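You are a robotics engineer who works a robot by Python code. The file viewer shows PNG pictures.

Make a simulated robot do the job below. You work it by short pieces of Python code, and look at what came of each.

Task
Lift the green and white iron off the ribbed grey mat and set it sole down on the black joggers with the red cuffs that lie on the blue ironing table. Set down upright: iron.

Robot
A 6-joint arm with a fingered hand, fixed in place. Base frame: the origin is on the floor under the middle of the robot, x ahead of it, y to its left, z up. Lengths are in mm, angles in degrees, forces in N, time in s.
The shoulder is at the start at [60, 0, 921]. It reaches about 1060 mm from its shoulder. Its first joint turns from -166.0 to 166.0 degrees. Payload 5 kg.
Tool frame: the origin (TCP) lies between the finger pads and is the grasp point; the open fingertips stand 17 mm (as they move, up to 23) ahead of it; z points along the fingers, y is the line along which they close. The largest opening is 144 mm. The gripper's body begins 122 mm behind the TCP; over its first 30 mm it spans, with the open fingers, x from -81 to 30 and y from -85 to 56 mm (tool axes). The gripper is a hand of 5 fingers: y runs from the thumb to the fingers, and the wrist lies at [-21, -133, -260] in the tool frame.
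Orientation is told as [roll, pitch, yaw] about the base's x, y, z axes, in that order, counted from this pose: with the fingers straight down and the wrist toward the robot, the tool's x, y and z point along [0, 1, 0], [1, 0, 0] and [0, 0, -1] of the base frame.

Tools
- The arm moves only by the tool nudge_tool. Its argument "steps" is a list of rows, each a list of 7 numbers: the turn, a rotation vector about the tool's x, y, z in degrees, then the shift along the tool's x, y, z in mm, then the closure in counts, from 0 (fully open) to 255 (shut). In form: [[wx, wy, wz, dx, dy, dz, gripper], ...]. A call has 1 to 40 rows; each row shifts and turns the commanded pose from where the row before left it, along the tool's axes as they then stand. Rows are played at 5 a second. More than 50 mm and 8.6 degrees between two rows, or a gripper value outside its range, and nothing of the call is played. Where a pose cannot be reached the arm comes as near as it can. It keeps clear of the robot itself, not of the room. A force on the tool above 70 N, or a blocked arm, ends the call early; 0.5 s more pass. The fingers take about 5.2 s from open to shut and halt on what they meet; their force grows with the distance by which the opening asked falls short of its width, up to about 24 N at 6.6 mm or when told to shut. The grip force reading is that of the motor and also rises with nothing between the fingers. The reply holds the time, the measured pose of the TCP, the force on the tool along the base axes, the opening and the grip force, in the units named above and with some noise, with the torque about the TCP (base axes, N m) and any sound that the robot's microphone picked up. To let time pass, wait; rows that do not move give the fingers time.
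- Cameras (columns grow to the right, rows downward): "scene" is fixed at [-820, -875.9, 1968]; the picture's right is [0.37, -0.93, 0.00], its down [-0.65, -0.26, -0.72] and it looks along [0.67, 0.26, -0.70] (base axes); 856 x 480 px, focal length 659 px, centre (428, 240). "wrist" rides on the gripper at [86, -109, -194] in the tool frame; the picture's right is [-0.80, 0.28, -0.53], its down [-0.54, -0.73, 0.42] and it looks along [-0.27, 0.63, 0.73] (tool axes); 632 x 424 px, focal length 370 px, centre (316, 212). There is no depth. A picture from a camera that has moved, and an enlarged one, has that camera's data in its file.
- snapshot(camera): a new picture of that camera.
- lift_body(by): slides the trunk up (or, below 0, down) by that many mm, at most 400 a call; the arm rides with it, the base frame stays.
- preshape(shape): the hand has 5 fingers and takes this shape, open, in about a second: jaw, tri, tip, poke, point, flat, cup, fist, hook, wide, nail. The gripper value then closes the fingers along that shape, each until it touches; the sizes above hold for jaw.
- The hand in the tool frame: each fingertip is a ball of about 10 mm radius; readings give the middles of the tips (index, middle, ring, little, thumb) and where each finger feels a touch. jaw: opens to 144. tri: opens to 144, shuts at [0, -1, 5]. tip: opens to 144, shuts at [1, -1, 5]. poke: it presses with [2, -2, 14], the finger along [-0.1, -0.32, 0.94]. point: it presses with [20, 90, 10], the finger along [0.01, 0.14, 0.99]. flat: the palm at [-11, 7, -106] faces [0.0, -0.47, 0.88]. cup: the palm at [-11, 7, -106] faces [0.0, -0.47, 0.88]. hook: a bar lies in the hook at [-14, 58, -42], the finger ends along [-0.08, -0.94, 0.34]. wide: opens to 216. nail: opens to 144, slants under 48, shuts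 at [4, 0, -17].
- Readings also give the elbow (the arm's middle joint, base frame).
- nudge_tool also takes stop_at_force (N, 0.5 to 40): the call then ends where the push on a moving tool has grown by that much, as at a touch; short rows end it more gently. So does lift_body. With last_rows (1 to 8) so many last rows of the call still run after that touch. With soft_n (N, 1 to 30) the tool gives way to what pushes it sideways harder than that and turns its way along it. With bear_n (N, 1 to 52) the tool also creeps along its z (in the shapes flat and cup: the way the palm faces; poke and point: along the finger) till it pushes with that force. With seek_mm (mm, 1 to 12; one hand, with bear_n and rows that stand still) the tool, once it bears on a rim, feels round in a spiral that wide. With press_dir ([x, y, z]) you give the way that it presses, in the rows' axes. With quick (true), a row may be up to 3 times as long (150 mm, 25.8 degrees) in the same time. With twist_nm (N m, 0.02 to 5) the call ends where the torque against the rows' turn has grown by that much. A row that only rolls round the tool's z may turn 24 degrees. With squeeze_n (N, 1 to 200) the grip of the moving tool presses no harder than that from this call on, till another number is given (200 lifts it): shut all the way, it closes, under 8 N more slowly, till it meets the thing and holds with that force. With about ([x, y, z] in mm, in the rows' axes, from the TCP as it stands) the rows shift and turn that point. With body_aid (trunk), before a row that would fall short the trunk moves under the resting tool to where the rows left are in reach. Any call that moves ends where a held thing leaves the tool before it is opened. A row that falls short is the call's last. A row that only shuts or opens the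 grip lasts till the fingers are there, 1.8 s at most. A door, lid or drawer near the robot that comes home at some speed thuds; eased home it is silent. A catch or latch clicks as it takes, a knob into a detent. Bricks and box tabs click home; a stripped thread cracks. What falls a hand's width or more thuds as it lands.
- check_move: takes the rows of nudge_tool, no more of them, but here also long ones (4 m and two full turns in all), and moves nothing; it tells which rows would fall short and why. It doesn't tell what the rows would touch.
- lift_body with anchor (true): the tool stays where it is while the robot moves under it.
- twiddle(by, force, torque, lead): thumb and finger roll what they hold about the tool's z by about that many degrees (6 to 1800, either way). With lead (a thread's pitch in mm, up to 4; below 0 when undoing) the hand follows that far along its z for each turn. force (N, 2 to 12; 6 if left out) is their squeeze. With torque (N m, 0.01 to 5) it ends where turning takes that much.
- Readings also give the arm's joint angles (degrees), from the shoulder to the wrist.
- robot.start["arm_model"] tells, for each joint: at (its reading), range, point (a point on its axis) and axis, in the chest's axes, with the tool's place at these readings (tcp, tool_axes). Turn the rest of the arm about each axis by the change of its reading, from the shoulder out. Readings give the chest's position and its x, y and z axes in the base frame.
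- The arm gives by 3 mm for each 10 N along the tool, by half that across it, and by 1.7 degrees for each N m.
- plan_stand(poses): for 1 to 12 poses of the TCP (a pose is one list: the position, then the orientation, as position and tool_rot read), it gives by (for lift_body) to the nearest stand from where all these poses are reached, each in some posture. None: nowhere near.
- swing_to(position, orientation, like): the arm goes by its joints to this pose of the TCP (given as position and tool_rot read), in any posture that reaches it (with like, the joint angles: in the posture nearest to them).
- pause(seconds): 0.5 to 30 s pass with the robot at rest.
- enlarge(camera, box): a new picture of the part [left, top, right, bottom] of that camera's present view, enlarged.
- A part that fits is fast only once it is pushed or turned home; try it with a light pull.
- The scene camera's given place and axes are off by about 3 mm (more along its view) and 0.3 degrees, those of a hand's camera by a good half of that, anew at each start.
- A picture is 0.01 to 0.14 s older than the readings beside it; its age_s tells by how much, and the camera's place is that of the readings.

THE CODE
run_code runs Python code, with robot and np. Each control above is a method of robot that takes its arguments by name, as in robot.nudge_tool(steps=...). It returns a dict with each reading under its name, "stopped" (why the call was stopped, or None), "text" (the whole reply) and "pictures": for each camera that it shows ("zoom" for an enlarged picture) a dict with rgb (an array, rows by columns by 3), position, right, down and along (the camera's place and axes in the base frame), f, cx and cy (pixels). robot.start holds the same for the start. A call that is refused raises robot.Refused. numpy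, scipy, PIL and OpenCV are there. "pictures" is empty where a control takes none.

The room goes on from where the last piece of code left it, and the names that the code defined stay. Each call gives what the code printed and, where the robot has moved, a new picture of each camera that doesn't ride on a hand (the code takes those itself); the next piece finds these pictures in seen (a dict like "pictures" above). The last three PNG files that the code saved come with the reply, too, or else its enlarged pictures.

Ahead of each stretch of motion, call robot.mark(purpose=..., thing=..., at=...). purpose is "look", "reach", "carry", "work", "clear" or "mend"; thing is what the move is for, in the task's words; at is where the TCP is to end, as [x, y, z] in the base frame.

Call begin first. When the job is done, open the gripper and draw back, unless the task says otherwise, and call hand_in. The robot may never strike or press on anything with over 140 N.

Request:
begin()

```text
The code runs in /workdir/runs/start0.
time: 0.0
position: [118.9, -491.0, 881.8]
tool_rot: [0.0, 0.0, -0.1]
force: [-0.2, -0.2, -0.6]
moment: [-0.03, -0.04, -0.02]
gripper_width: 143.9
grip_force: 0.0
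shape: jaw
fingertips: [[9.5, 80.5, 4.7], [-16.7, 82.1, 5.9], [-39.0, 83.4, 0.3], [-61.0, 80.3, -26.1], [0.2, -83.5, 3.1]]
joint angles: [98.4, 13.4, 0.0, 97.9, 9.6, 93.2, -137.4]
elbow: [41.8, -119.3, 1253.3]
trunk travel left (down, up): [-330.0, 260.0]
chest position: [-0.2, -1.6, 920.3]
chest axes: [[1.0, 0.0002, 0.0005], [-0.0002, 1.0, 0.001], [-0.0005, -0.001, 1.0]]
at 0 s; pictures: scene
```

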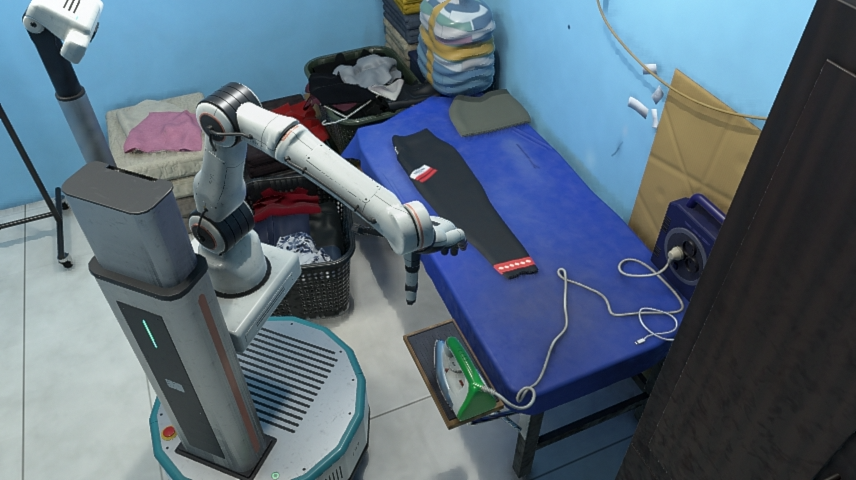

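```python
from PIL import Image
import json
print({k:v for k,v in robot.start.items() if k not in('pictures','text')})
def save(p,name):
    Image.fromarray(np.asarray(p['rgb']).astype(np.uint8)).save(name)
z=robot.enlarge(camera='scene',box=[390,310,550,440])
print(z['text'])
pz=z['pictures']['zoom']; print({k:v for k,v in pz.items() if k!='rgb'},pz['rgb'].shape)
save(pz,'z1.png')
w=robot.snapshot(camera='wrist'); pw0=w['pictures']['wrist']; save(pw0,'w0.png')
print({k:v for k,v in pw0.items() if k!='rgb'})
z2=robot.enlarge(camera='scene',box=[340,80,720,440]); save(z2['pictures']['zoom'],'z2.png')
```

```text
{'stopped': None, 'time': 0.0, 'position': [118.9, -491.0, 881.8], 'tool_rot': [0.0, 0.0, -0.1], 'force': [-0.2, -0.2, -0.6], 'moment': [-0.03, -0.04, -0.02], 'gripper_width': 143.9, 'grip_force': 0.0, 'shape': 'jaw', 'fingertips': [[9.5, 80.5, 4.7], [-16.7, 82.1, 5.9], [-39.0, 83.4, 0.3], [-61.0, 80.3, -26.1], [0.2, -83.5, 3.1]], 'joint angles': [98.4, 13.4, 0.0, 97.9, 9.6, 93.2, -137.4], 'elbow': [41.8, -119.3, 1253.3], 'trunk travel left (down, up)': [-330.0, 260.0], 'chest position': [-0.2, -1.6, 920.3], 'chest axes': [[1.0, 0.0002, 0.0005], [-0.0002, 1.0, 0.001], [-0.0005, -0.001, 1.0]], 'arm_model': {'at': [98.38, 13.39, 0.0, 97.9, 9.62, 93.21, -137.42], 'range': [[-164.0, 164.0], [-84.0, 118.0], [0.0, 0.0], [2.0, 147.0], [-164.0, 164.0], [-164.0, 164.0], [-172.0, 172.0]], 'point': [[60.4, 0.7, -171.4], [60.4, 0.9, 0.2], [56.9, -23.3, 103.5], [43.1, -117.5, 335.4], [23.2, -252.6, 324.3], [-14.7, -509.8, 223.3], [27.4, -509.9, 167.4]], 'axis': [[-0.0005, -0.001, -1.0], [0.9893, -0.1457, -0.0003], [0.0, 0.0, 0.0], [0.9893, -0.1457, -0.0003], [-0.1359, -0.9222, -0.362], [0.7691, -0.6375, -0.0465], [0.6014, -0.0008, -0.7989]], 'slides': [False, False, False, False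, False, False, False], 'tcp': [118.5, -488.8, -37.0], 'tool_axes': [[-0.0002, 1.0, -0.0011], [1.0, 0.0002, -0.0005], [-0.0005, -0.0011, -1.0]]}}
3.69 times; it has an f, cx and cy of its own
{'position': array([-820. , -875.9, 1968. ]), 'right': array([ 0.3695, -0.9292,  0.    ]), 'down': array([-0.6486, -0.2579, -0.7161]), 'along': array([ 0.6655,  0.2646, -0.6979]), 'f': 2434.7, 'cx': 272.9, 'cy': -258.5, 'age_s': 0.131} (480, 856, 3)
{'position': array([   7.7, -403.4, 1075.9]), 'right': array([ 0.284 , -0.7966,  0.5335]), 'down': array([-0.7249, -0.5426, -0.4243]), 'along': array([ 0.6275, -0.2663, -0.7317]), 'f': 369.9, 'cx': 316.0, 'cy': 212.0, 'age_s': 0.114}
at 0 s; pictures: z1.png, w0.png, z2.png
```

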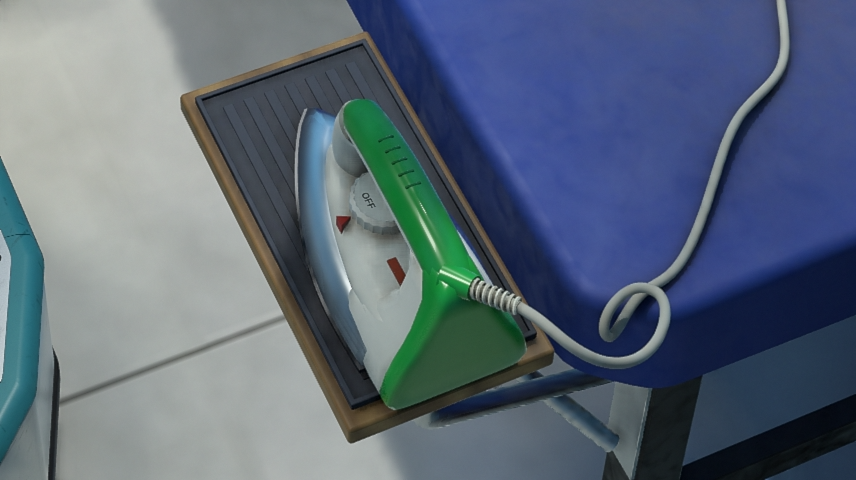

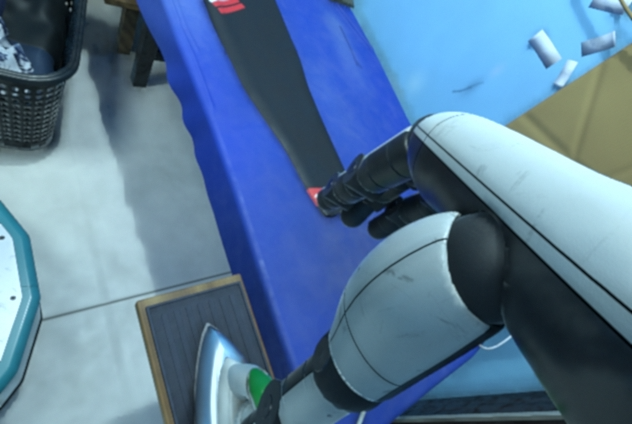

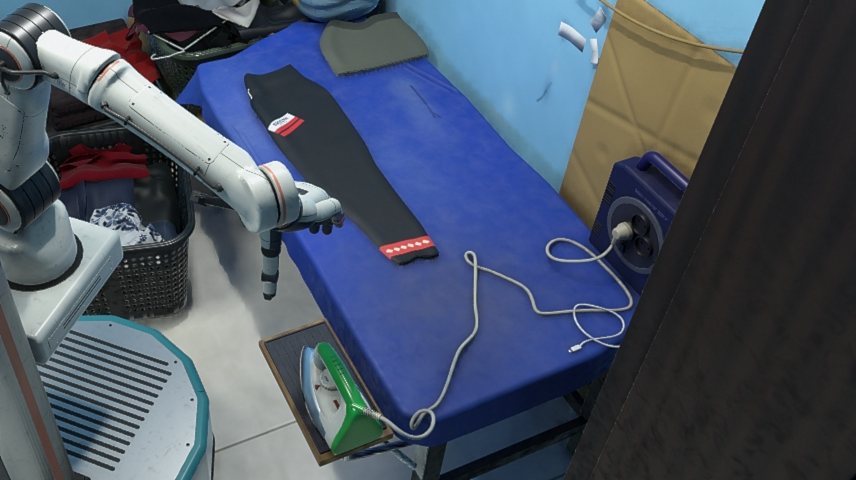

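```python
a=robot.enlarge(camera='wrist',box=[120,260,330,424]); pa=a['pictures']['zoom']; save(pa,'a.png')
b=robot.enlarge(camera='wrist',box=[130,0,450,230]); pb=b['pictures']['zoom']; save(pb,'b.png')
c=robot.enlarge(camera='scene',box=[370,110,570,290]); pc=c['pictures']['zoom']; save(pc,'c.png')
def ray(p,u,v):
    d=np.array(p['along'])+np.array(p['right'])*(u-p['cx'])/p['f']+np.array(p['down'])*(v-p['cy'])/p['f']
    return np.array(p['position'],float),d/np.linalg.norm(d)
def tri(*obs):
    A=np.zeros((3,3));B=np.zeros(3);rs=[]
    for p,u,v in obs:
        o,d=ray(p,u,v);M=np.eye(3)-np.outer(d,d);A+=M;B+=M@o;rs.append((o,M))
    X=np.linalg.solve(A,B)
    return X.round(1),[round(float(np.linalg.norm(M@(X-o))),1) for o,M in rs]
def onz(p,u,v,z):
    o,d=ray(p,u,v);return (o+d*(z-o[2])/d[2]).round(1)
def proj(p,X):
    d=np.array(X,float)-np.array(p['position'])
    M=np.array([p['right'],p['down'],p['along']]).T
    c=np.linalg.solve(M,d)
    return np.array([p['cx']+p['f']*c[0]/c[2],p['cy']+p['f']*c[1]/c[2]])
```

```text
at 0 s; pictures: a.png, b.png, c.png
```

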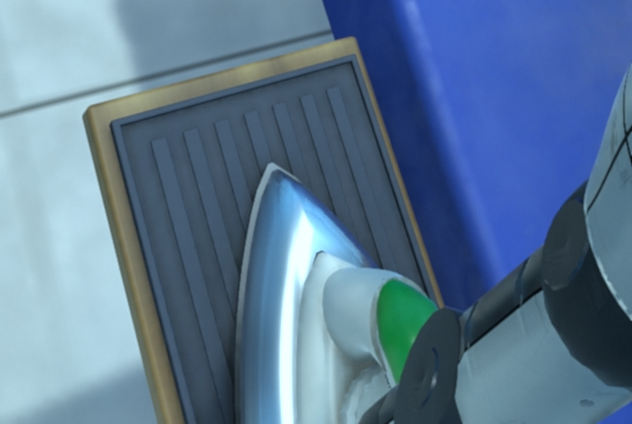

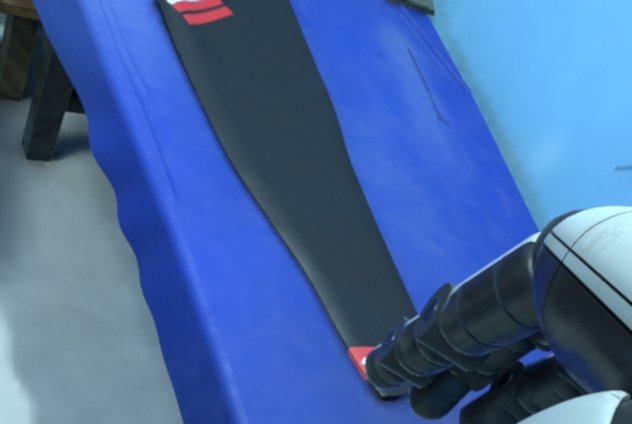

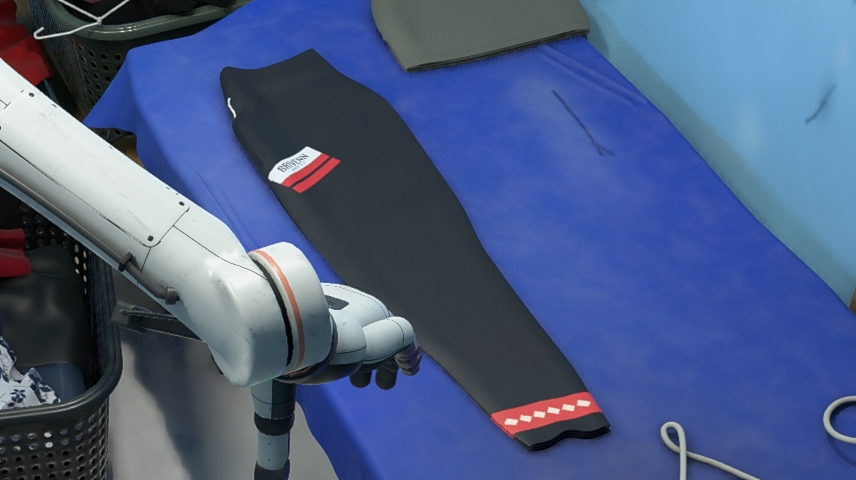

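```python
print('mat corner L',tri((pz,196,97),(pa,112,122)))
print('mat corner R',tri((pz,364,40),(pa,355,55)))
print('wood R',tri((pz,368,32),(pa,355,38)))
print('wood L',tri((pz,181,96),(pa,87,107)))
print('iron tip',tri((pz,305,108),(pa,272,163)))
print('green front',tri((pz,347,103),(pa,388,280)))
print('cuff left top',tri((pc,491,415),(pb,348,348)))
print('logo red corner',tri((pc,340,160),(pb,233,13)))
print('logo red corner2',tri((pc,299,193),(pb,190,25)))
print('scratch',tri((pc,553,91),(pb,408,47)))
print('scratch end',tri((pc,613,154),(pb,447,123)))
d=robot.enlarge(camera='scene',box=[420,325,520,430]); pd=d['pictures']['zoom']; save(pd,'d.png')
e=robot.enlarge(camera='scene',box=[480,230,720,430]); pe=e['pictures']['zoom']; save(pe,'e.png')
```

```text
mat corner L (array([ 156.8, -424.8,  562.4]), [3.3, 3.3])
mat corner R (array([ 253.5, -519.5,  558.6]), [2.3, 2.3])
wood R (array([ 267.8, -517.3,  549.6]), [2.9, 2.9])
wood L (array([ 160.5, -411. ,  552.6]), [3.4, 3.4])
iron tip (array([ 173.5, -503.5,  567.3]), [2.3, 2.3])
green front (array([ 121.9, -553.4,  660.8]), [1.5, 1.5])
cuff left top (array([ 497.7, -560. ,  551.9]), [2.5, 2.5])
logo red corner (array([ 871.2, -237.3,  545.4]), [0.3, 0.3])
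logo red corner2 (array([ 782.3, -216. ,  551. ]), [0.5, 0.5])
scratch (array([1121.4, -451.9,  543.9]), [0.3, 0.3])
scratch end (array([1017.7, -563.5,  542.9]), [0.4, 0.4])
at 0 s; pictures: d.png, e.png
```

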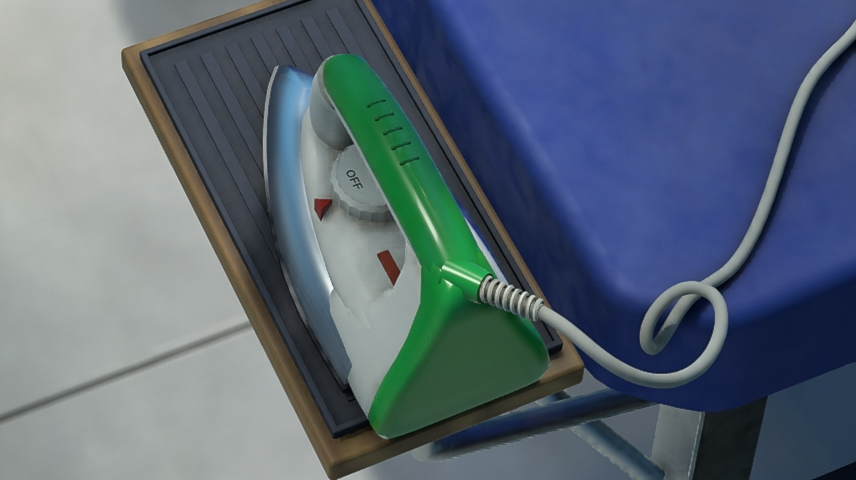

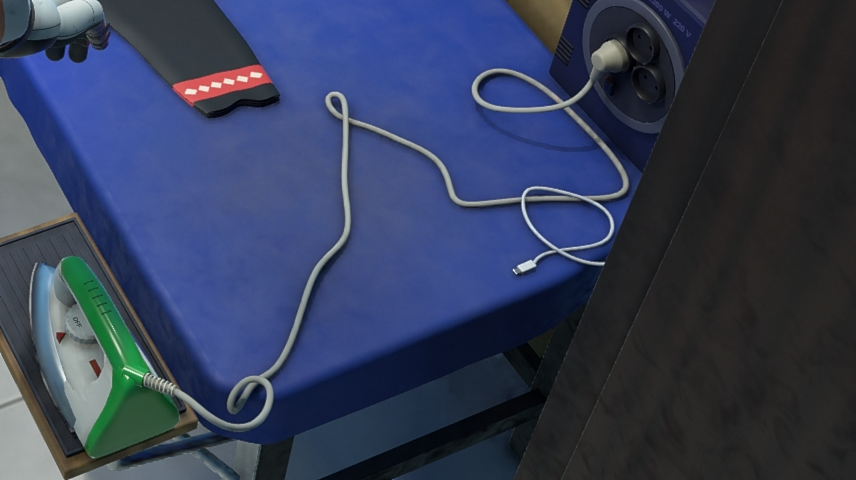

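```python
import cv2
def ortho(p,z,x0,x1,y0,y1,s=1.0,grid=100):
    # image up = +x, left=+y
    xs=np.arange(x1,x0,-s);ys=np.arange(y1,y0,-s)
    X,Y=np.meshgrid(xs,ys,indexing='ij')
    P=np.stack([X,Y,np.full_like(X,z,dtype=float)],-1)-np.array(p['position'])
    Mi=np.linalg.inv(np.array([p['right'],p['down'],p['along']]).T)
    C=P@Mi.T
    u=(p['cx']+p['f']*C[...,0]/C[...,2]).astype(np.float32);v=(p['cy']+p['f']*C[...,1]/C[...,2]).astype(np.float32)
    im=cv2.remap(np.ascontiguousarray(p['rgb']).astype(np.uint8),u,v,cv2.INTER_LINEAR)
    for x in range(int(np.ceil(x0/grid)*grid),int(x1),grid):
        r=int((x1-x)/s);cv2.line(im,(0,r),(im.shape[1],r),(255,255,0),1);cv2.putText(im,str(x),(2,r-2),0,0.4,(255,255,255),1)
    for y in range(int(np.ceil(y0/grid)*grid),int(y1),grid):
        c=int((y1-y)/s);cv2.line(im,(c,0),(c,im.shape[0]),(255,255,0),1);cv2.putText(im,str(y),(c+2,12),0,0.4,(255,255,255),1)
    return im
pz2=z2['pictures']['zoom']
Image.fromarray(ortho(pz2,550,-150,1250,-1250,100,1.5)).save('o.png')
for n,(u,v) in dict(matFL=(142,53),matNL=(333,437),matNR=(562,349),woodNL=(333,474),woodNR=(583,368)).items(): print(n,onz(pd,u,v,560))
for z_ in (560,570,580):
  for n,(u,v) in dict(tip=(277,66),heelL=(382,437),heelR=(548,372)).items(): print(z_,n,onz(pd,u,v,z_))
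for z_ in (660,670,680,690):
  for n,(u,v) in dict(hf=(338,58),hm=(395,135),hr=(450,268)).items(): print(z_,n,onz(pd,u,v,z_))
```

```text
matFL [ 160.3 -427.3  560. ]
matNL [ -33.  -617.5  560. ]
matNR [  61.7 -713.   560. ]
woodNL [ -53. -625.  560.]
woodNR [  54.7 -726.9  560. ]
560 tip [ 180.6 -503.6  560. ]
560 heelL [ -23.5 -641.3  560. ]
560 heelR [  45.5 -710.3  560. ]
570 tip [ 173.5 -506.3  570. ]
570 heelL [ -29.1 -643.   570. ]
570 heelR [  39.4 -711.4  570. ]
580 tip [ 166.4 -508.9  580. ]
580 heelL [ -34.8 -644.6  580. ]
580 heelR [  33.2 -712.6  580. ]
660 hf [ 126.7 -558.7  660. ]
660 hm [  90.4 -604.2  660. ]
660 hr [  23.2 -657.7  660. ]
670 hf [ 119.5 -561.2  670. ]
670 hm [  83.4 -606.3  670. ]
670 hr [  16.8 -659.3  670. ]
680 hf [ 112.2 -563.6  680. ]
680 hm [  76.5 -608.4  680. ]
680 hr [  10.3 -661.   680. ]
690 hf [ 105. -566.  690.]
690 hm [  69.5 -610.5  690. ]
690 hr [   3.9 -662.7  690. ]
at 0 s; pictures: o.png
```

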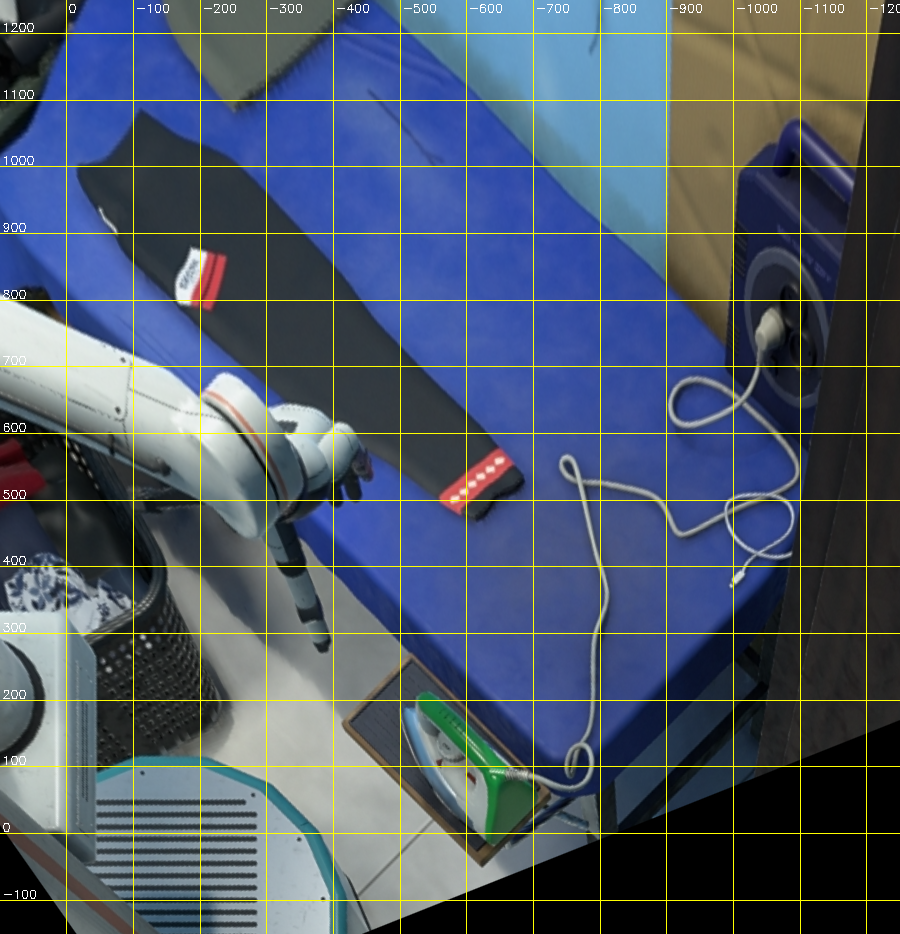

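```python
from scipy.spatial.transform import Rotation as Rot, Slerp
R0=np.array([[0,1,0],[1,0,0],[0,0,-1]],float).T
def Rof(rpy): return Rot.from_euler('xyz',rpy,degrees=True).as_matrix()@R0
def rows_for(p0,Ra,poses,g):
    rows=[];p=np.array(p0,float);R=Ra
    for i,(q,Rq) in enumerate(poses):
        w=Rot.from_matrix(R.T@Rq).as_rotvec(degrees=True);d=R.T@(np.array(q)-p)
        gi=g[i] if hasattr(g,'__len__') else g
        rows.append([*map(float,w),*map(float,d),float(gi)]);p=np.array(q,float);R=Rq
    return rows
def line(p0,r0,p1,r1,n,ease=True):
    S=Slerp([0,1],Rot.from_matrix([Rof(r0),Rof(r1)]));out=[]
    for i in range(1,n+1):
        t=i/n
        if ease:t=0.5*t+0.5*(0.5-0.5*np.cos(np.pi*t))
        t=min(t,1)
        out.append((np.array(p0)*(1-t)+np.array(p1)*t,S(t).as_matrix()))
    return out
def planeview(p,O,U,V,u0,u1,v0,v1,s=0.35,grid=20):
    us=np.arange(u0,u1,s);vs=np.arange(v1,v0,-s)
    VV,UU=np.meshgrid(vs,us,indexing='ij')
    P=np.array(O)+UU[...,None]*np.array(U)+VV[...,None]*np.array(V)-np.array(p['position'])
    C=P@np.linalg.inv(np.array([p['right'],p['down'],p['along']]).T).T
    u=(p['cx']+p['f']*C[...,0]/C[...,2]).astype(np.float32);v=(p['cy']+p['f']*C[...,1]/C[...,2]).astype(np.float32)
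    im=cv2.remap(np.ascontiguousarray(p['rgb']).astype(np.uint8),u,v,cv2.INTER_LINEAR);o=im.copy()
    for x in range(int(np.ceil(v0/grid)*grid),int(v1),grid):
        r=int((v1-x)/s);cv2.line(im,(0,r),(im.shape[1],r),(255,255,0),1);cv2.putText(im,str(x),(2,r-2),0,0.4,(255,255,255),1)
    for y in range(int(np.ceil(u0/grid)*grid),int(u1),grid):
        c=int((y-u0)/s);cv2.line(im,(c,0),(c,im.shape[0]),(255,255,0),1);cv2.putText(im,str(y),(c+2,12),0,0.4,(255,255,255),1)
    return cv2.addWeighted(im,0.6,o,0.4,0)
T0=np.array([174,-506.5,0]);U=np.array([-0.7034,-0.7108,0])
Image.fromarray(planeview(pd,T0,U,[0,0,1],-20,290,520,740)).save('s.png')
st=robot.start
pre=[82,-599,775]
rows=rows_for(st['position'],Rof(st['tool_rot']),line(st['position'],st['tool_rot'],pre,[0,0,-44.7],8),0)
print(np.round(rows,1))
R45=Rof([0,0,-44.7])
full=rows+rows_for(pre,R45,[([82,-599,662],R45),([82,-599,740],R45),([745,-360,740],R45),([745,-360,650],R45)],0)
print(robot.check_move(steps=full)['text'])
```

```text
[[  0.    0.    3.6  -8.8  -3.    8.7   0. ]
 [  0.    0.    5.2 -12.9  -3.5  12.5   0. ]
 [  0.    0.    6.4 -16.1  -2.8  15.3   0. ]
 [  0.    0.    7.1 -18.   -1.1  16.9   0. ]
 [  0.    0.    7.1 -18.    1.1  16.9   0. ]
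 [  0.    0.    6.4 -16.1   3.   15.3   0. ]
 [  0.    0.    5.2 -12.7   3.9  12.5   0. ]
 [  0.    0.    3.6  -8.6   3.5   8.7   0. ]]
every row is in reach
fingertips at the last pose, as now bent (base frame): [[808.0, -408.0, 646.0], [791.0, -426.0, 645.0], [776.0, -443.0, 651.0], [758.0, -457.0, 677.0], [685.0, -299.0, 648.0]]
at 0 s; pictures: scene, s.png
```

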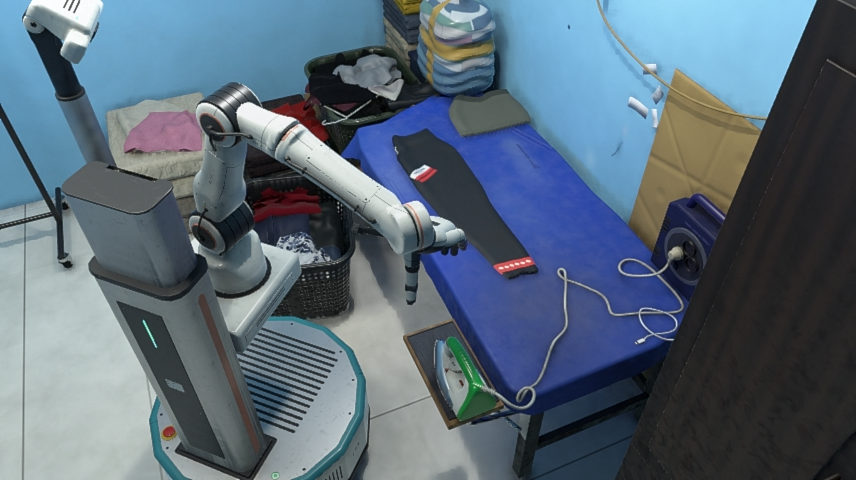

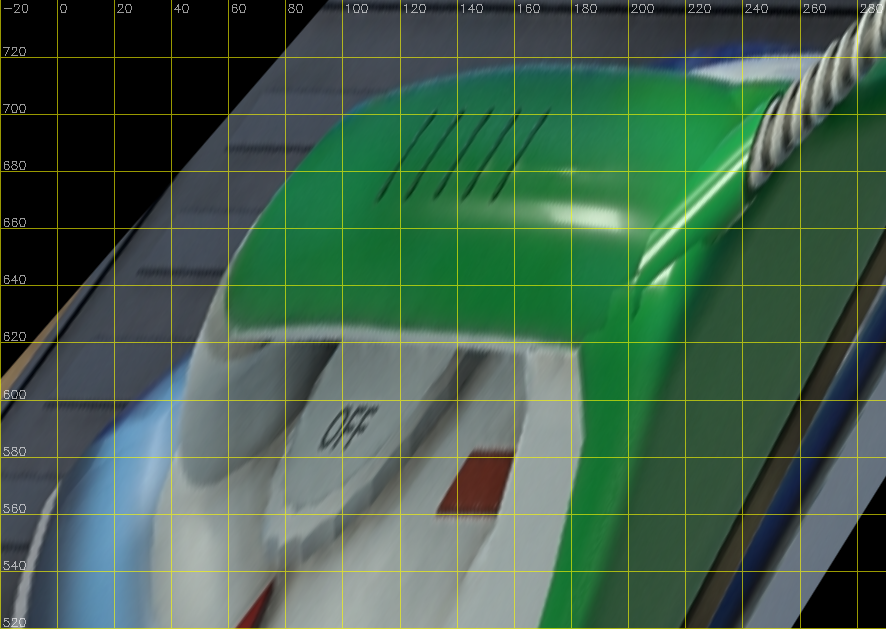

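```python
robot.mark(purpose='reach',thing='green and white iron',at=[82,-599,662])
pre=[82,-599,755]
rows=rows_for(st['position'],Rof(st['tool_rot']),line(st['position'],st['tool_rot'],pre,[0,0,-44.7],9),np.linspace(10,85,9))
r=robot.nudge_tool(steps=rows);print(r['text'])
pw1=robot.snapshot(camera='wrist')['pictures']['wrist'];save(pw1,'w1.png')
pw1z=robot.enlarge(camera='wrist',box=[90,190,400,424])['pictures']['zoom'];save(pw1z,'w1z.png')
ps1=robot.enlarge(camera='scene',box=[370,250,570,440])['pictures']['zoom'];save(ps1,'s1.png')
```

```text
time: 3.0
position: [81.7, -597.6, 756.4]
tool_rot: [0.3, 0.1, -44.5]
force: [-0.5, -0.2, 0.3]
moment: [0.0, -0.01, 0.02]
gripper_width: 97.1
grip_force: 0.0
shape: jaw
fingertips: [[6.8, 58.2, 5.5], [-14.8, 57.2, 5.7], [-38.8, 59.1, -0.1], [-60.2, 61.2, -18.5], [-0.2, -59.0, 5.0]]
joint angles: [99.6, 23.0, 0.0, 103.5, 35.9, 48.1, -101.8]
elbow: [30.9, -171.3, 1225.9]
joints allow a turn about the tool's z of: [30.0, -70.0]
trunk travel left (down, up): [-330.0, 260.0]
chest position: [-0.3, -1.8, 920.3]
chest axes: [[1.0, 0.0, 0.0005], [0.0, 1.0, 0.0012], [-0.0005, -0.0012, 1.0]]
at 3 s; pictures: scene, w1.png, w1z.png, s1.png
```

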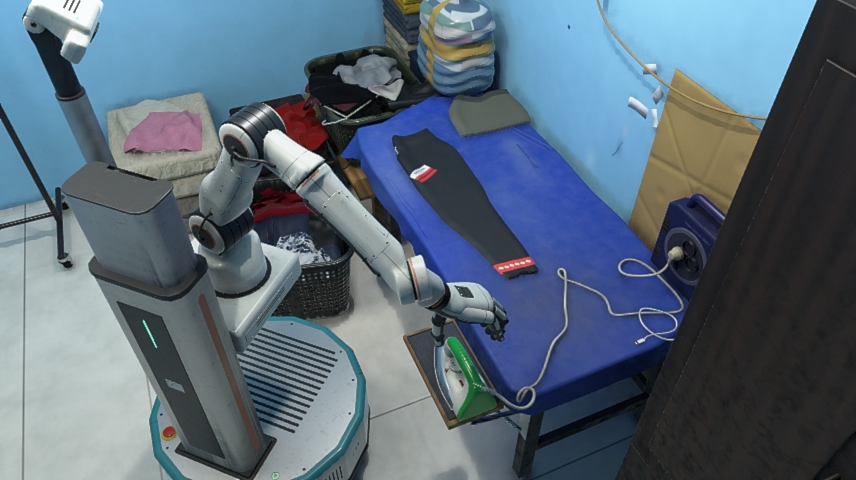

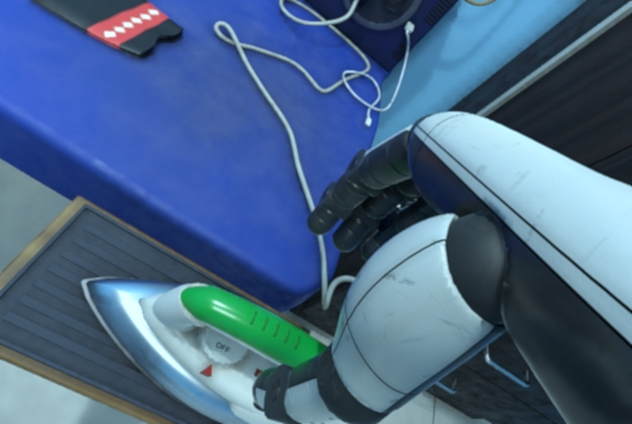

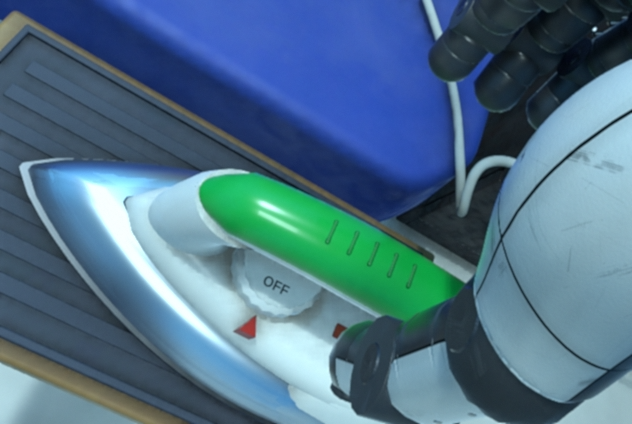

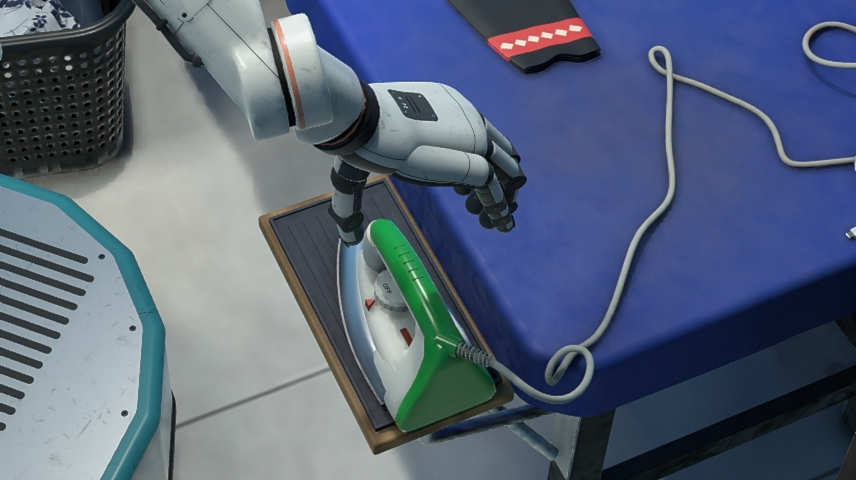

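```python
V=np.array([0.7108,-0.7034,0])
def rep(n,res):
    X,e=res;print(n,X,e,'s',round((X-T0)@U,1),'lat',round((X-T0)@V,1))
rep('g1 L',tri((pd,367,106),(pw1z,327,243)))
rep('g1 R',tri((pd,386,99),(pw1z,337,221)))
rep('g5 L',tri((pd,400,165),(pw1z,410,288)))
rep('g5 R',tri((pd,419,158),(pw1z,416,264)))
rep('OFF',tri((pd,354,179),(pw1z,276,286)))
rep('tip',tri((pd,277,66),(pw1z,21,164)))
rep('tip ww',tri((pa,272,163),(pw1z,21,164)))
rep('white tip ww',tri((pa,320,252),(pw1z,127,199)))
rep('green front ww',tri((pa,388,280),(pw1z,201,185)))
rep('red',tri((pd,322,207),(pw1z,247,327)))
rep('matR',tri((pz,364,40),(pw1z,28,27)))
rep('matR ww',tri((pa,355,55),(pw1z,28,27)))
print('cuff',tri((pc,491,415),(pw1,86,29)),tri((pc,588,392),(pw1,148,2)),tri((pc,601,411),(pw1,168,17)),tri((pc,513,437),(pw1,117,47)))
```

```text
g1 L [  80.9 -588.8  687.3] [2.5, 2.5] s 124.0 lat -8.3
g1 R [  88.4 -596.3  687.3] [2.9, 2.9] s 124.0 lat 2.3
g5 L [  51.5 -617.6  689.1] [2.2, 2.2] s 165.1 lat -8.9
g5 R [  59.7 -625.   688.1] [2.3, 2.3] s 164.6 lat 2.1
OFF [  73.4 -585.5  630.6] [2.9, 2.9] s 126.9 lat -15.9
tip [ 173.8 -503.3  566.3] [3.0, 3.0] s -2.1 lat -2.4
tip ww [ 168.7 -500.   576.5] [0.1, 0.1] s -0.9 lat -8.3
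white tip ww [ 135.9 -538.   594.5] [0.1, 0.1] s 49.2 lat -4.9
green front ww [ 120.9 -552.9  659.7] [0.2, 0.2] s 70.3 lat -5.1
red [  60.8 -572.5  615.5] [2.7, 2.7] s 126.5 lat -34.0
matR [ 252.6 -519.2  559. ] [2.9, 2.9] s -46.3 lat 64.8
matR ww [ 246.8 -516.4  566.8] [0.6, 0.6] s -44.2 lat 58.7
cuff (array([ 502.6, -559.3,  548.3]), [1.4, 1.4]) (array([ 575.9, -650.3,  549.5]), [1.5, 1.5]) (array([ 549.3, -672.1,  552.9]), [1.5, 1.5]) (array([ 481.6, -591.3,  546.3]), [1.4, 1.4])
at 3 s; pictures: none, as the robot has not moved
```

```python
from scipy.optimize import least_squares
Rt0=Rof(st['tool_rot']);Rt1=Rof(r['tool_rot'])
kind={id(pz):('s',None),id(pd):('s',None),id(pc):('s',None),id(pe):('s',None),id(pa):('w',Rt0),id(pb):('w',Rt0),id(pw1):('w',Rt1),id(pw1z):('w',Rt1)}
pts={
'g1L':[(pd,367,106),(pw1z,327,243)],'g1R':[(pd,386,99),(pw1z,337,221)],
'g5L':[(pd,400,165),(pw1z,410,288)],'g5R':[(pd,419,158),(pw1z,416,264)],
'OFF':[(pd,354,179),(pw1z,276,286)],'tip':[(pd,277,66),(pw1z,21,164),(pa,272,163)],
'wtip':[(pa,320,252),(pw1z,127,199)],'red':[(pd,322,207),(pw1z,247,327)],
'matR':[(pz,364,40),(pw1z,28,27),(pa,355,55)],'matL':[(pz,196,97),(pa,112,122)],
'c1':[(pc,491,415),(pw1,86,29),(pb,348,348)],'c2':[(pc,588,392),(pw1,148,2)],'c3':[(pc,601,411),(pw1,168,17)],'c4':[(pc,513,437),(pw1,117,47)],
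'l1':[(pc,340,160),(pb,233,13)],'l2':[(pc,299,193),(pb,190,25)],'s1':[(pc,553,91),(pb,408,47)],'s2':[(pc,613,154),(pb,447,123)],
'usb':[(pe,524,268),(pw1,368,121)]}
def corr(p,x,k=None):
    t,Rt=k or kind[id(p)]
    if t=='s': dR=Rot.from_rotvec(x[0:3],degrees=True).as_matrix();dp=x[3:6]
    else: dR=Rot.from_rotvec(Rt@x[6:9],degrees=True).as_matrix();dp=Rt@x[9:12]
    q=dict(p);q['position']=np.array(p['position'])+dp
    for a_ in('right','down','along'):q[a_]=dR@np.array(p[a_])
    return q
X0=np.concatenate([np.zeros(12)]+[tri(*o)[0] for o in pts.values()])
def res(x):
    out=list(x[0:3]/0.3)+list(x[3:6]/3)+list(x[6:9]/0.18)+list(x[9:12]/1.8)
    for i,o in enumerate(pts.values()):
        for p,u,v in o: out+=list((proj(corr(p,x),x[12+3*i:15+3*i])-[u,v])/1.3)
    return np.array(out)
sol=least_squares(res,X0,loss='soft_l1');cal=sol.x[:12];print(cal.round(2),np.abs(sol.fun[12:]).mean())
for i,n in enumerate(pts): rep(n,(sol.x[12+3*i:15+3*i].round(1),''))
for nm,p in(('v1',pd),('v2',pw1z)):
    Image.fromarray(planeview(corr(p,cal),T0-4*V,U,[0,0,1],-20,290,540,740)).save(nm+'.png')
```

```text
[ 0.01  0.11  0.15  0.3   1.26  0.29 -0.06  0.06  0.    0.3   0.03  0.1 ] 0.21010820386687076
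g1L [  79.7 -586.6  687.1]  s 123.3 lat -10.7
g1R [  87.1 -594.   687.2]  s 123.3 lat -0.2
g5L [  50.4 -615.5  688.8]  s 164.4 lat -11.2
g5R [  58.6 -622.8  687.9]  s 163.8 lat -0.2
OFF [  72.4 -583.3  629.7]  s 126.1 lat -18.2
tip [ 172.8 -501.2  565. ]  s -2.9 lat -4.6
wtip [ 138.1 -539.2  587.4]  s 48.5 lat -2.5
red [  59.8 -570.5  614.1]  s 125.8 lat -36.2
matR [ 250.3 -517.   560.5]  s -46.2 lat 61.6
matL [ 156.  -421.8  559.8]  s -47.5 lat -72.4
c1 [ 489.1 -556.5  559.3]  s -186.1 lat 259.1
c2 [ 564.2 -646.2  558.3]  s -175.2 lat 375.6
c3 [ 538.8 -667.8  560.7]  s -141.9 lat 372.8
c4 [ 470.7 -588.1  555.5]  s -150.7 lat 268.3
l1 [ 837.  -243.   567.8]  s -653.6 lat 285.9
l2 [ 744.9 -224.3  577.7]  s -602.2 lat 207.3
s1 [1095.6 -450.1  557.3]  s -688.3 lat 615.4
s2 [ 997.2 -559.7  554. ]  s -541.2 lat 622.6
usb [ 369.5 -999.9  559.4]  s 213.2 lat 486.0
at 3 s; pictures: v1.png, v2.png
```

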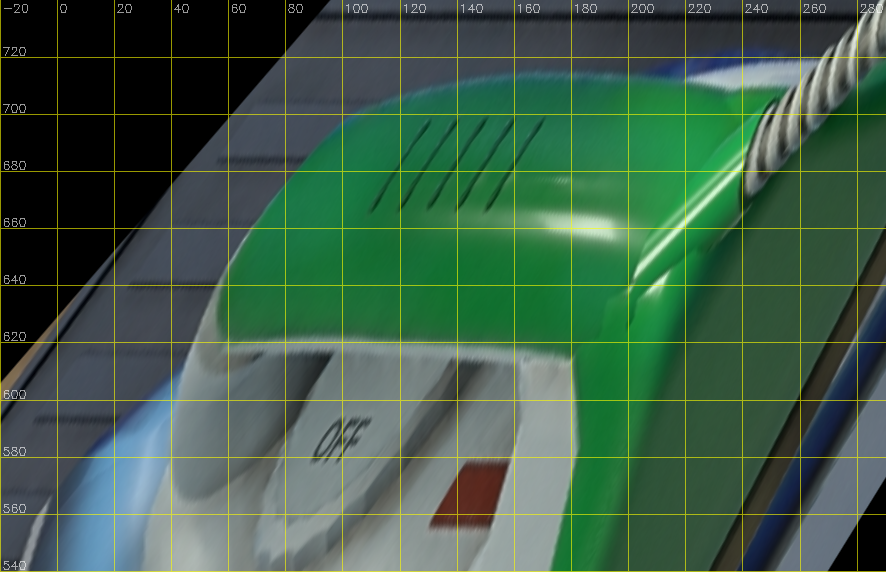

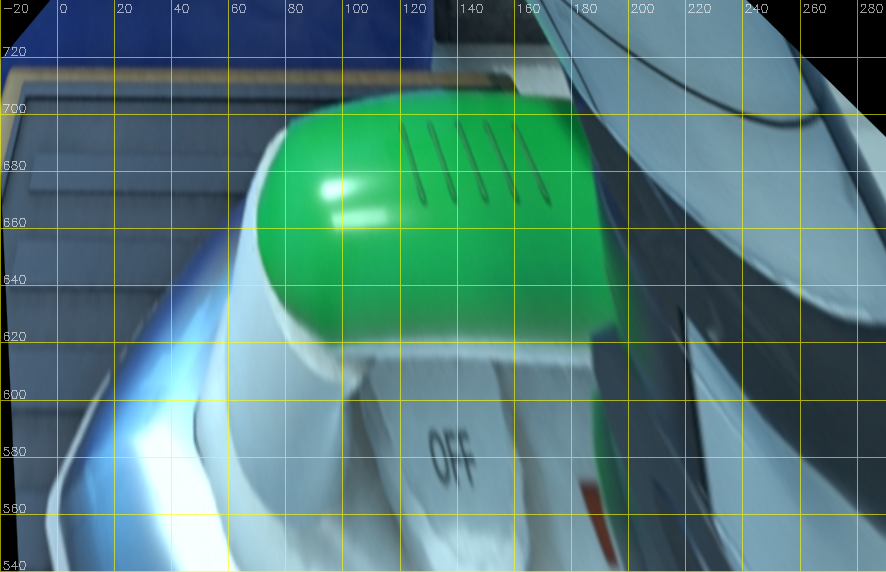

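```python
G=[75.8,-597.8,665]
robot.mark(purpose='reach',thing='green and white iron',at=G)
rows=rows_for(pre,R45,line(pre,[0,0,-44.7],G,[0,0,-44.7],7),np.linspace(92,140,7))
rows+=[[0,0,0,0,0,0,255]]*3
r=robot.nudge_tool(steps=rows);print(r['text'])
pw2=robot.snapshot(camera='wrist')['pictures']['wrist'];save(pw2,'w2.png')
ps2=robot.enlarge(camera='scene',box=[390,290,550,440])['pictures']['zoom'];save(ps2,'s2.png')
```

```text
time: 8.0
position: [74.9, -595.6, 665.3]
tool_rot: [0.2, 0.0, -44.5]
force: [-0.4, -0.6, -1.4]
mean force: [0.31, -0.65, -0.35]
moment: [0.01, 0.02, 0.05]
gripper_width: 15.5
grip_force: 24.0
shape: jaw
fingertips: [[9.2, 18.0, 5.9], [-15.9, 15.6, 6.1], [-39.7, 17.6, 0.4], [-60.6, 16.9, -18.4], [2.1, -19.5, 3.6]]
touch: [[8.7, 14.8, -1.1], [-16.2, 9.8, 1.1], [-37.9, 10.6, -2.6], [-60.1, 11.1, -14.8], [0.2, -15.5, -3.7]]
joint angles: [100.4, 31.6, 0.0, 105.7, 48.7, 41.1, -114.3]
elbow: [20.5, -217.1, 1200.3]
joints allow a turn about the tool's z of: [40.0, -70.0]
trunk travel left (down, up): [-330.0, 260.0]
chest position: [0.5, -1.5, 920.8]
chest axes: [[1.0, 0.0, 0.0006], [0.0, 1.0, 0.0017], [-0.0006, -0.0017, 1.0]]
at 8 s; pictures: scene, w2.png, s2.png
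```

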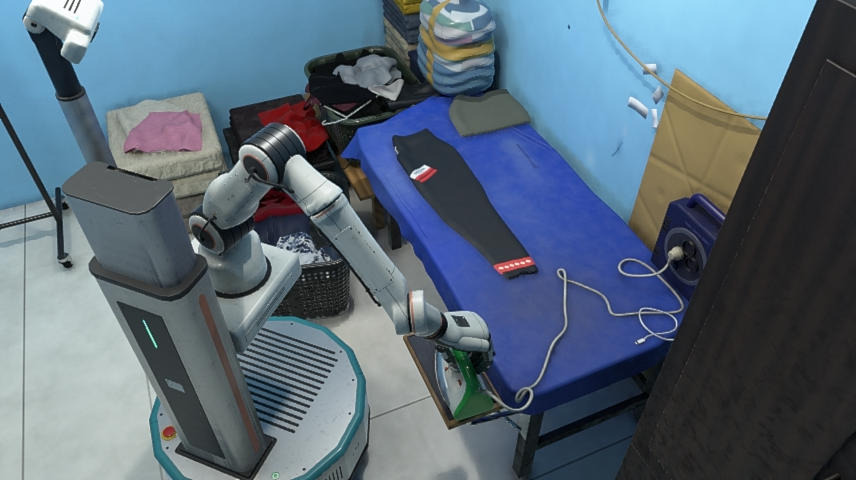

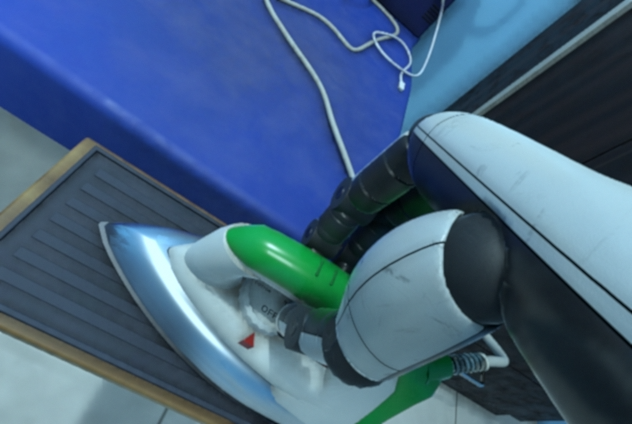

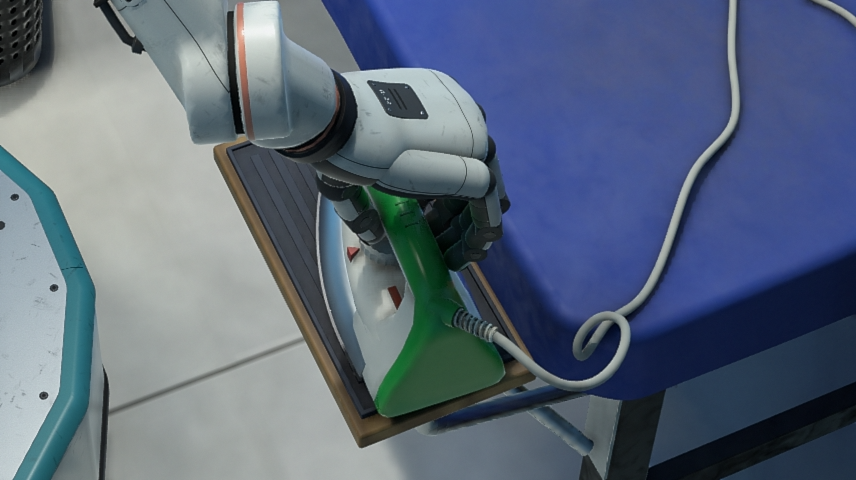

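```python
L=[75.8,-597.8,735]
robot.mark(purpose='carry',thing='green and white iron',at=L)
rows=[[0,0,0,0,0,-d,255] for d in (4,7,10,13,14,13,9)]
r=robot.nudge_tool(steps=rows);print(r['text'])
pw3=robot.snapshot(camera='wrist')['pictures']['wrist'];save(pw3,'w3.png')
ps3=robot.enlarge(camera='scene',box=[390,270,550,440])['pictures']['zoom'];save(ps3,'s3.png')
pj=robot.enlarge(camera='scene',box=[370,110,570,290])['pictures']['zoom']
Image.fromarray(ortho(corr(pj,cal,('s',None)),558,420,1120,-720,20,0.9,50)).save('oj.png')
```

```text
time: 10.5
position: [75.7, -597.1, 734.6]
tool_rot: [0.3, 0.1, -44.5]
force: [0.5, 0.7, -7.8]
moment: [0.05, -0.07, 0.04]
gripper_width: 15.2
grip_force: 24.5
shape: jaw
fingertips: [[8.7, 16.8, 6.0], [-15.9, 15.6, 6.1], [-39.2, 18.5, -0.1], [-60.0, 17.7, -16.3], [1.2, -21.6, 4.2]]
touch: [[8.4, 13.1, -0.8], [-15.4, 9.6, 0.8], [-38.0, 11.4, -2.8], [-59.9, 9.6, -14.6], [-0.4, -14.9, -3.8]]
joint angles: [100.4, 24.8, 0.0, 104.3, 38.3, 46.8, -104.7]
elbow: [28.1, -182.1, 1224.7]
joints allow a turn about the tool's z of: [30.0, -70.0]
trunk travel left (down, up): [-330.0, 260.0]
chest position: [0.5, -1.6, 920.8]
chest axes: [[1.0, 0.0, 0.0006], [0.0, 1.0, 0.0017], [-0.0006, -0.0017, 1.0]]
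at 11 s; pictures: scene, w3.png, s3.png, oj.png
```

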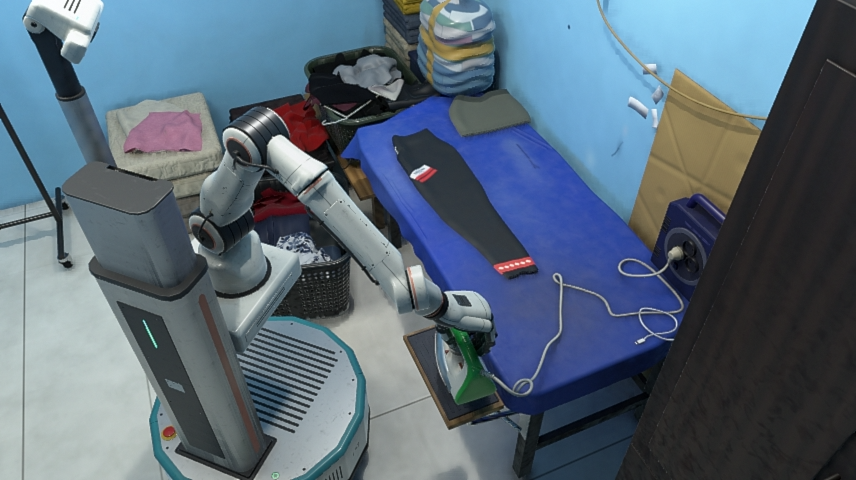

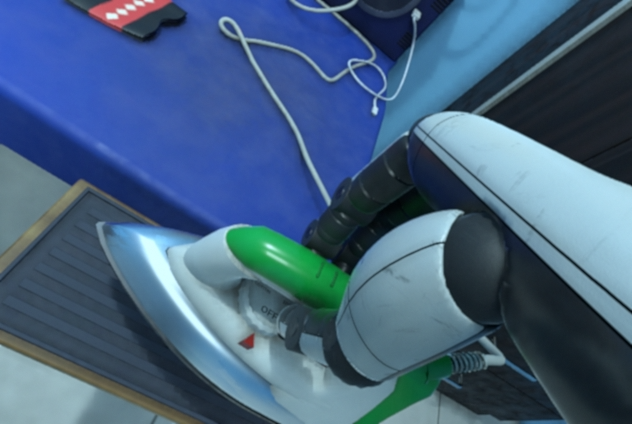

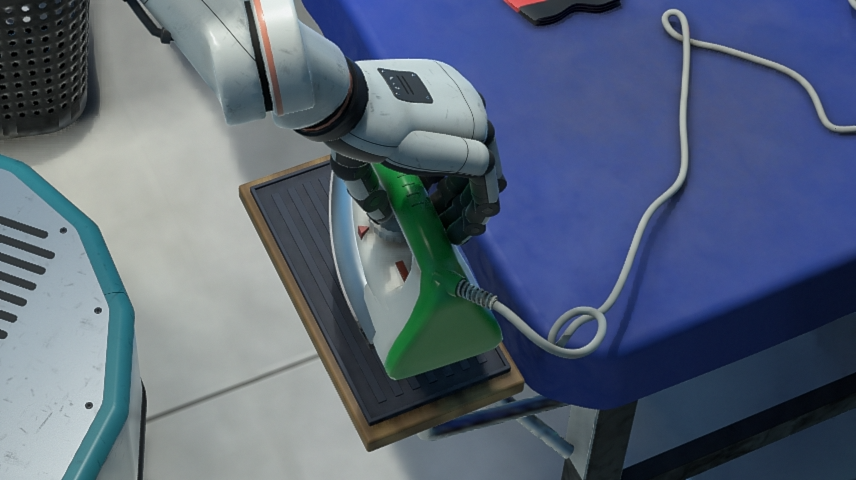

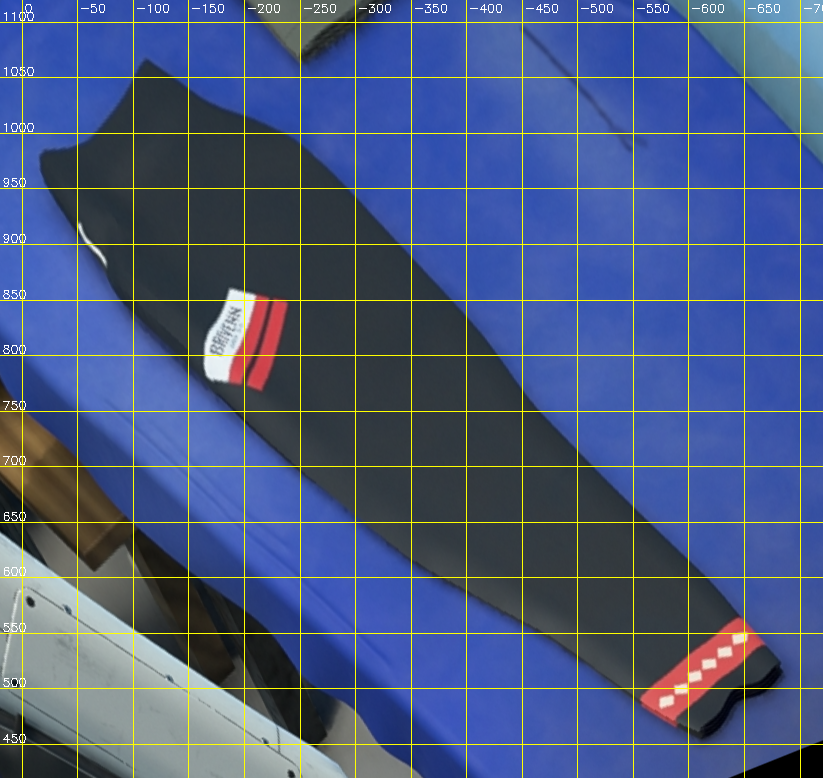

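```python
P=np.array([738,-352,697.])
robot.mark(purpose='carry',thing='green and white iron',at=[738,-352,662])
n=28
t=np.arange(1,n+1)/n
s_=0.25*t+0.75*(0.5-0.5*np.cos(np.pi*t))
poses=[]
for ti,si in zip(t,s_):
    q=np.array(L)*(1-si)+P*si
    k=np.clip((ti-0.7)/0.3,0,1)
    q[2]=735-(735-P[2])*(0.5-0.5*np.cos(np.pi*k))
    poses.append((q,R45))
rows=rows_for(L,R45,poses,255)
ck=robot.check_move(steps=rows)['text'];print(ck)
if 'every row is in reach' in ck:
    r=robot.nudge_tool(steps=rows);print(r['text'])
    pw4=robot.snapshot(camera='wrist')['pictures']['wrist'];save(pw4,'w4.png')
    ps4=robot.enlarge(camera='scene',box=[370,110,570,290])['pictures']['zoom'];save(ps4,'s4.png')
```

```text
every row is in reach
fingertips at the last pose, as now bent (base frame): [[755.0, -355.0, 692.0], [737.0, -372.0, 692.0], [723.0, -391.0, 698.0], [707.0, -404.0, 715.0], [723.0, -334.0, 694.0]]
time: 17.2
position: [736.1, -349.5, 699.3]
tool_rot: [0.2, -0.1, -44.5]
force: [-0.7, 0.1, -8.0]
moment: [0.02, 0.01, -0.09]
gripper_width: 15.9
grip_force: 23.4
shape: jaw
fingertips: [[8.5, 17.2, 4.7], [-15.6, 15.4, 6.4], [-38.9, 17.1, 0.7], [-61.0, 16.8, -17.1], [0.2, -19.9, 4.3]]
touch: [[9.0, 13.0, -2.2], [-16.2, 9.4, 1.4], [-38.8, 9.5, -2.8], [-60.3, 8.4, -15.0], [0.0, -15.1, -3.6]]
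joint angles: [25.7, 41.7, 0.0, 82.5, -36.4, 26.3, 36.4]
elbow: [297.9, -115.4, 1157.9]
joints allow a turn about the tool's z of: [70.0, 0.0]
trunk travel left (down, up): [-330.0, 260.0]
chest position: [2.5, -0.5, 920.0]
chest axes: [[1.0, 0.0, -0.0018], [0.0, 1.0, 0.0007], [0.0018, -0.0007, 1.0]]
at 17 s; pictures: scene, w4.png, s4.png
```

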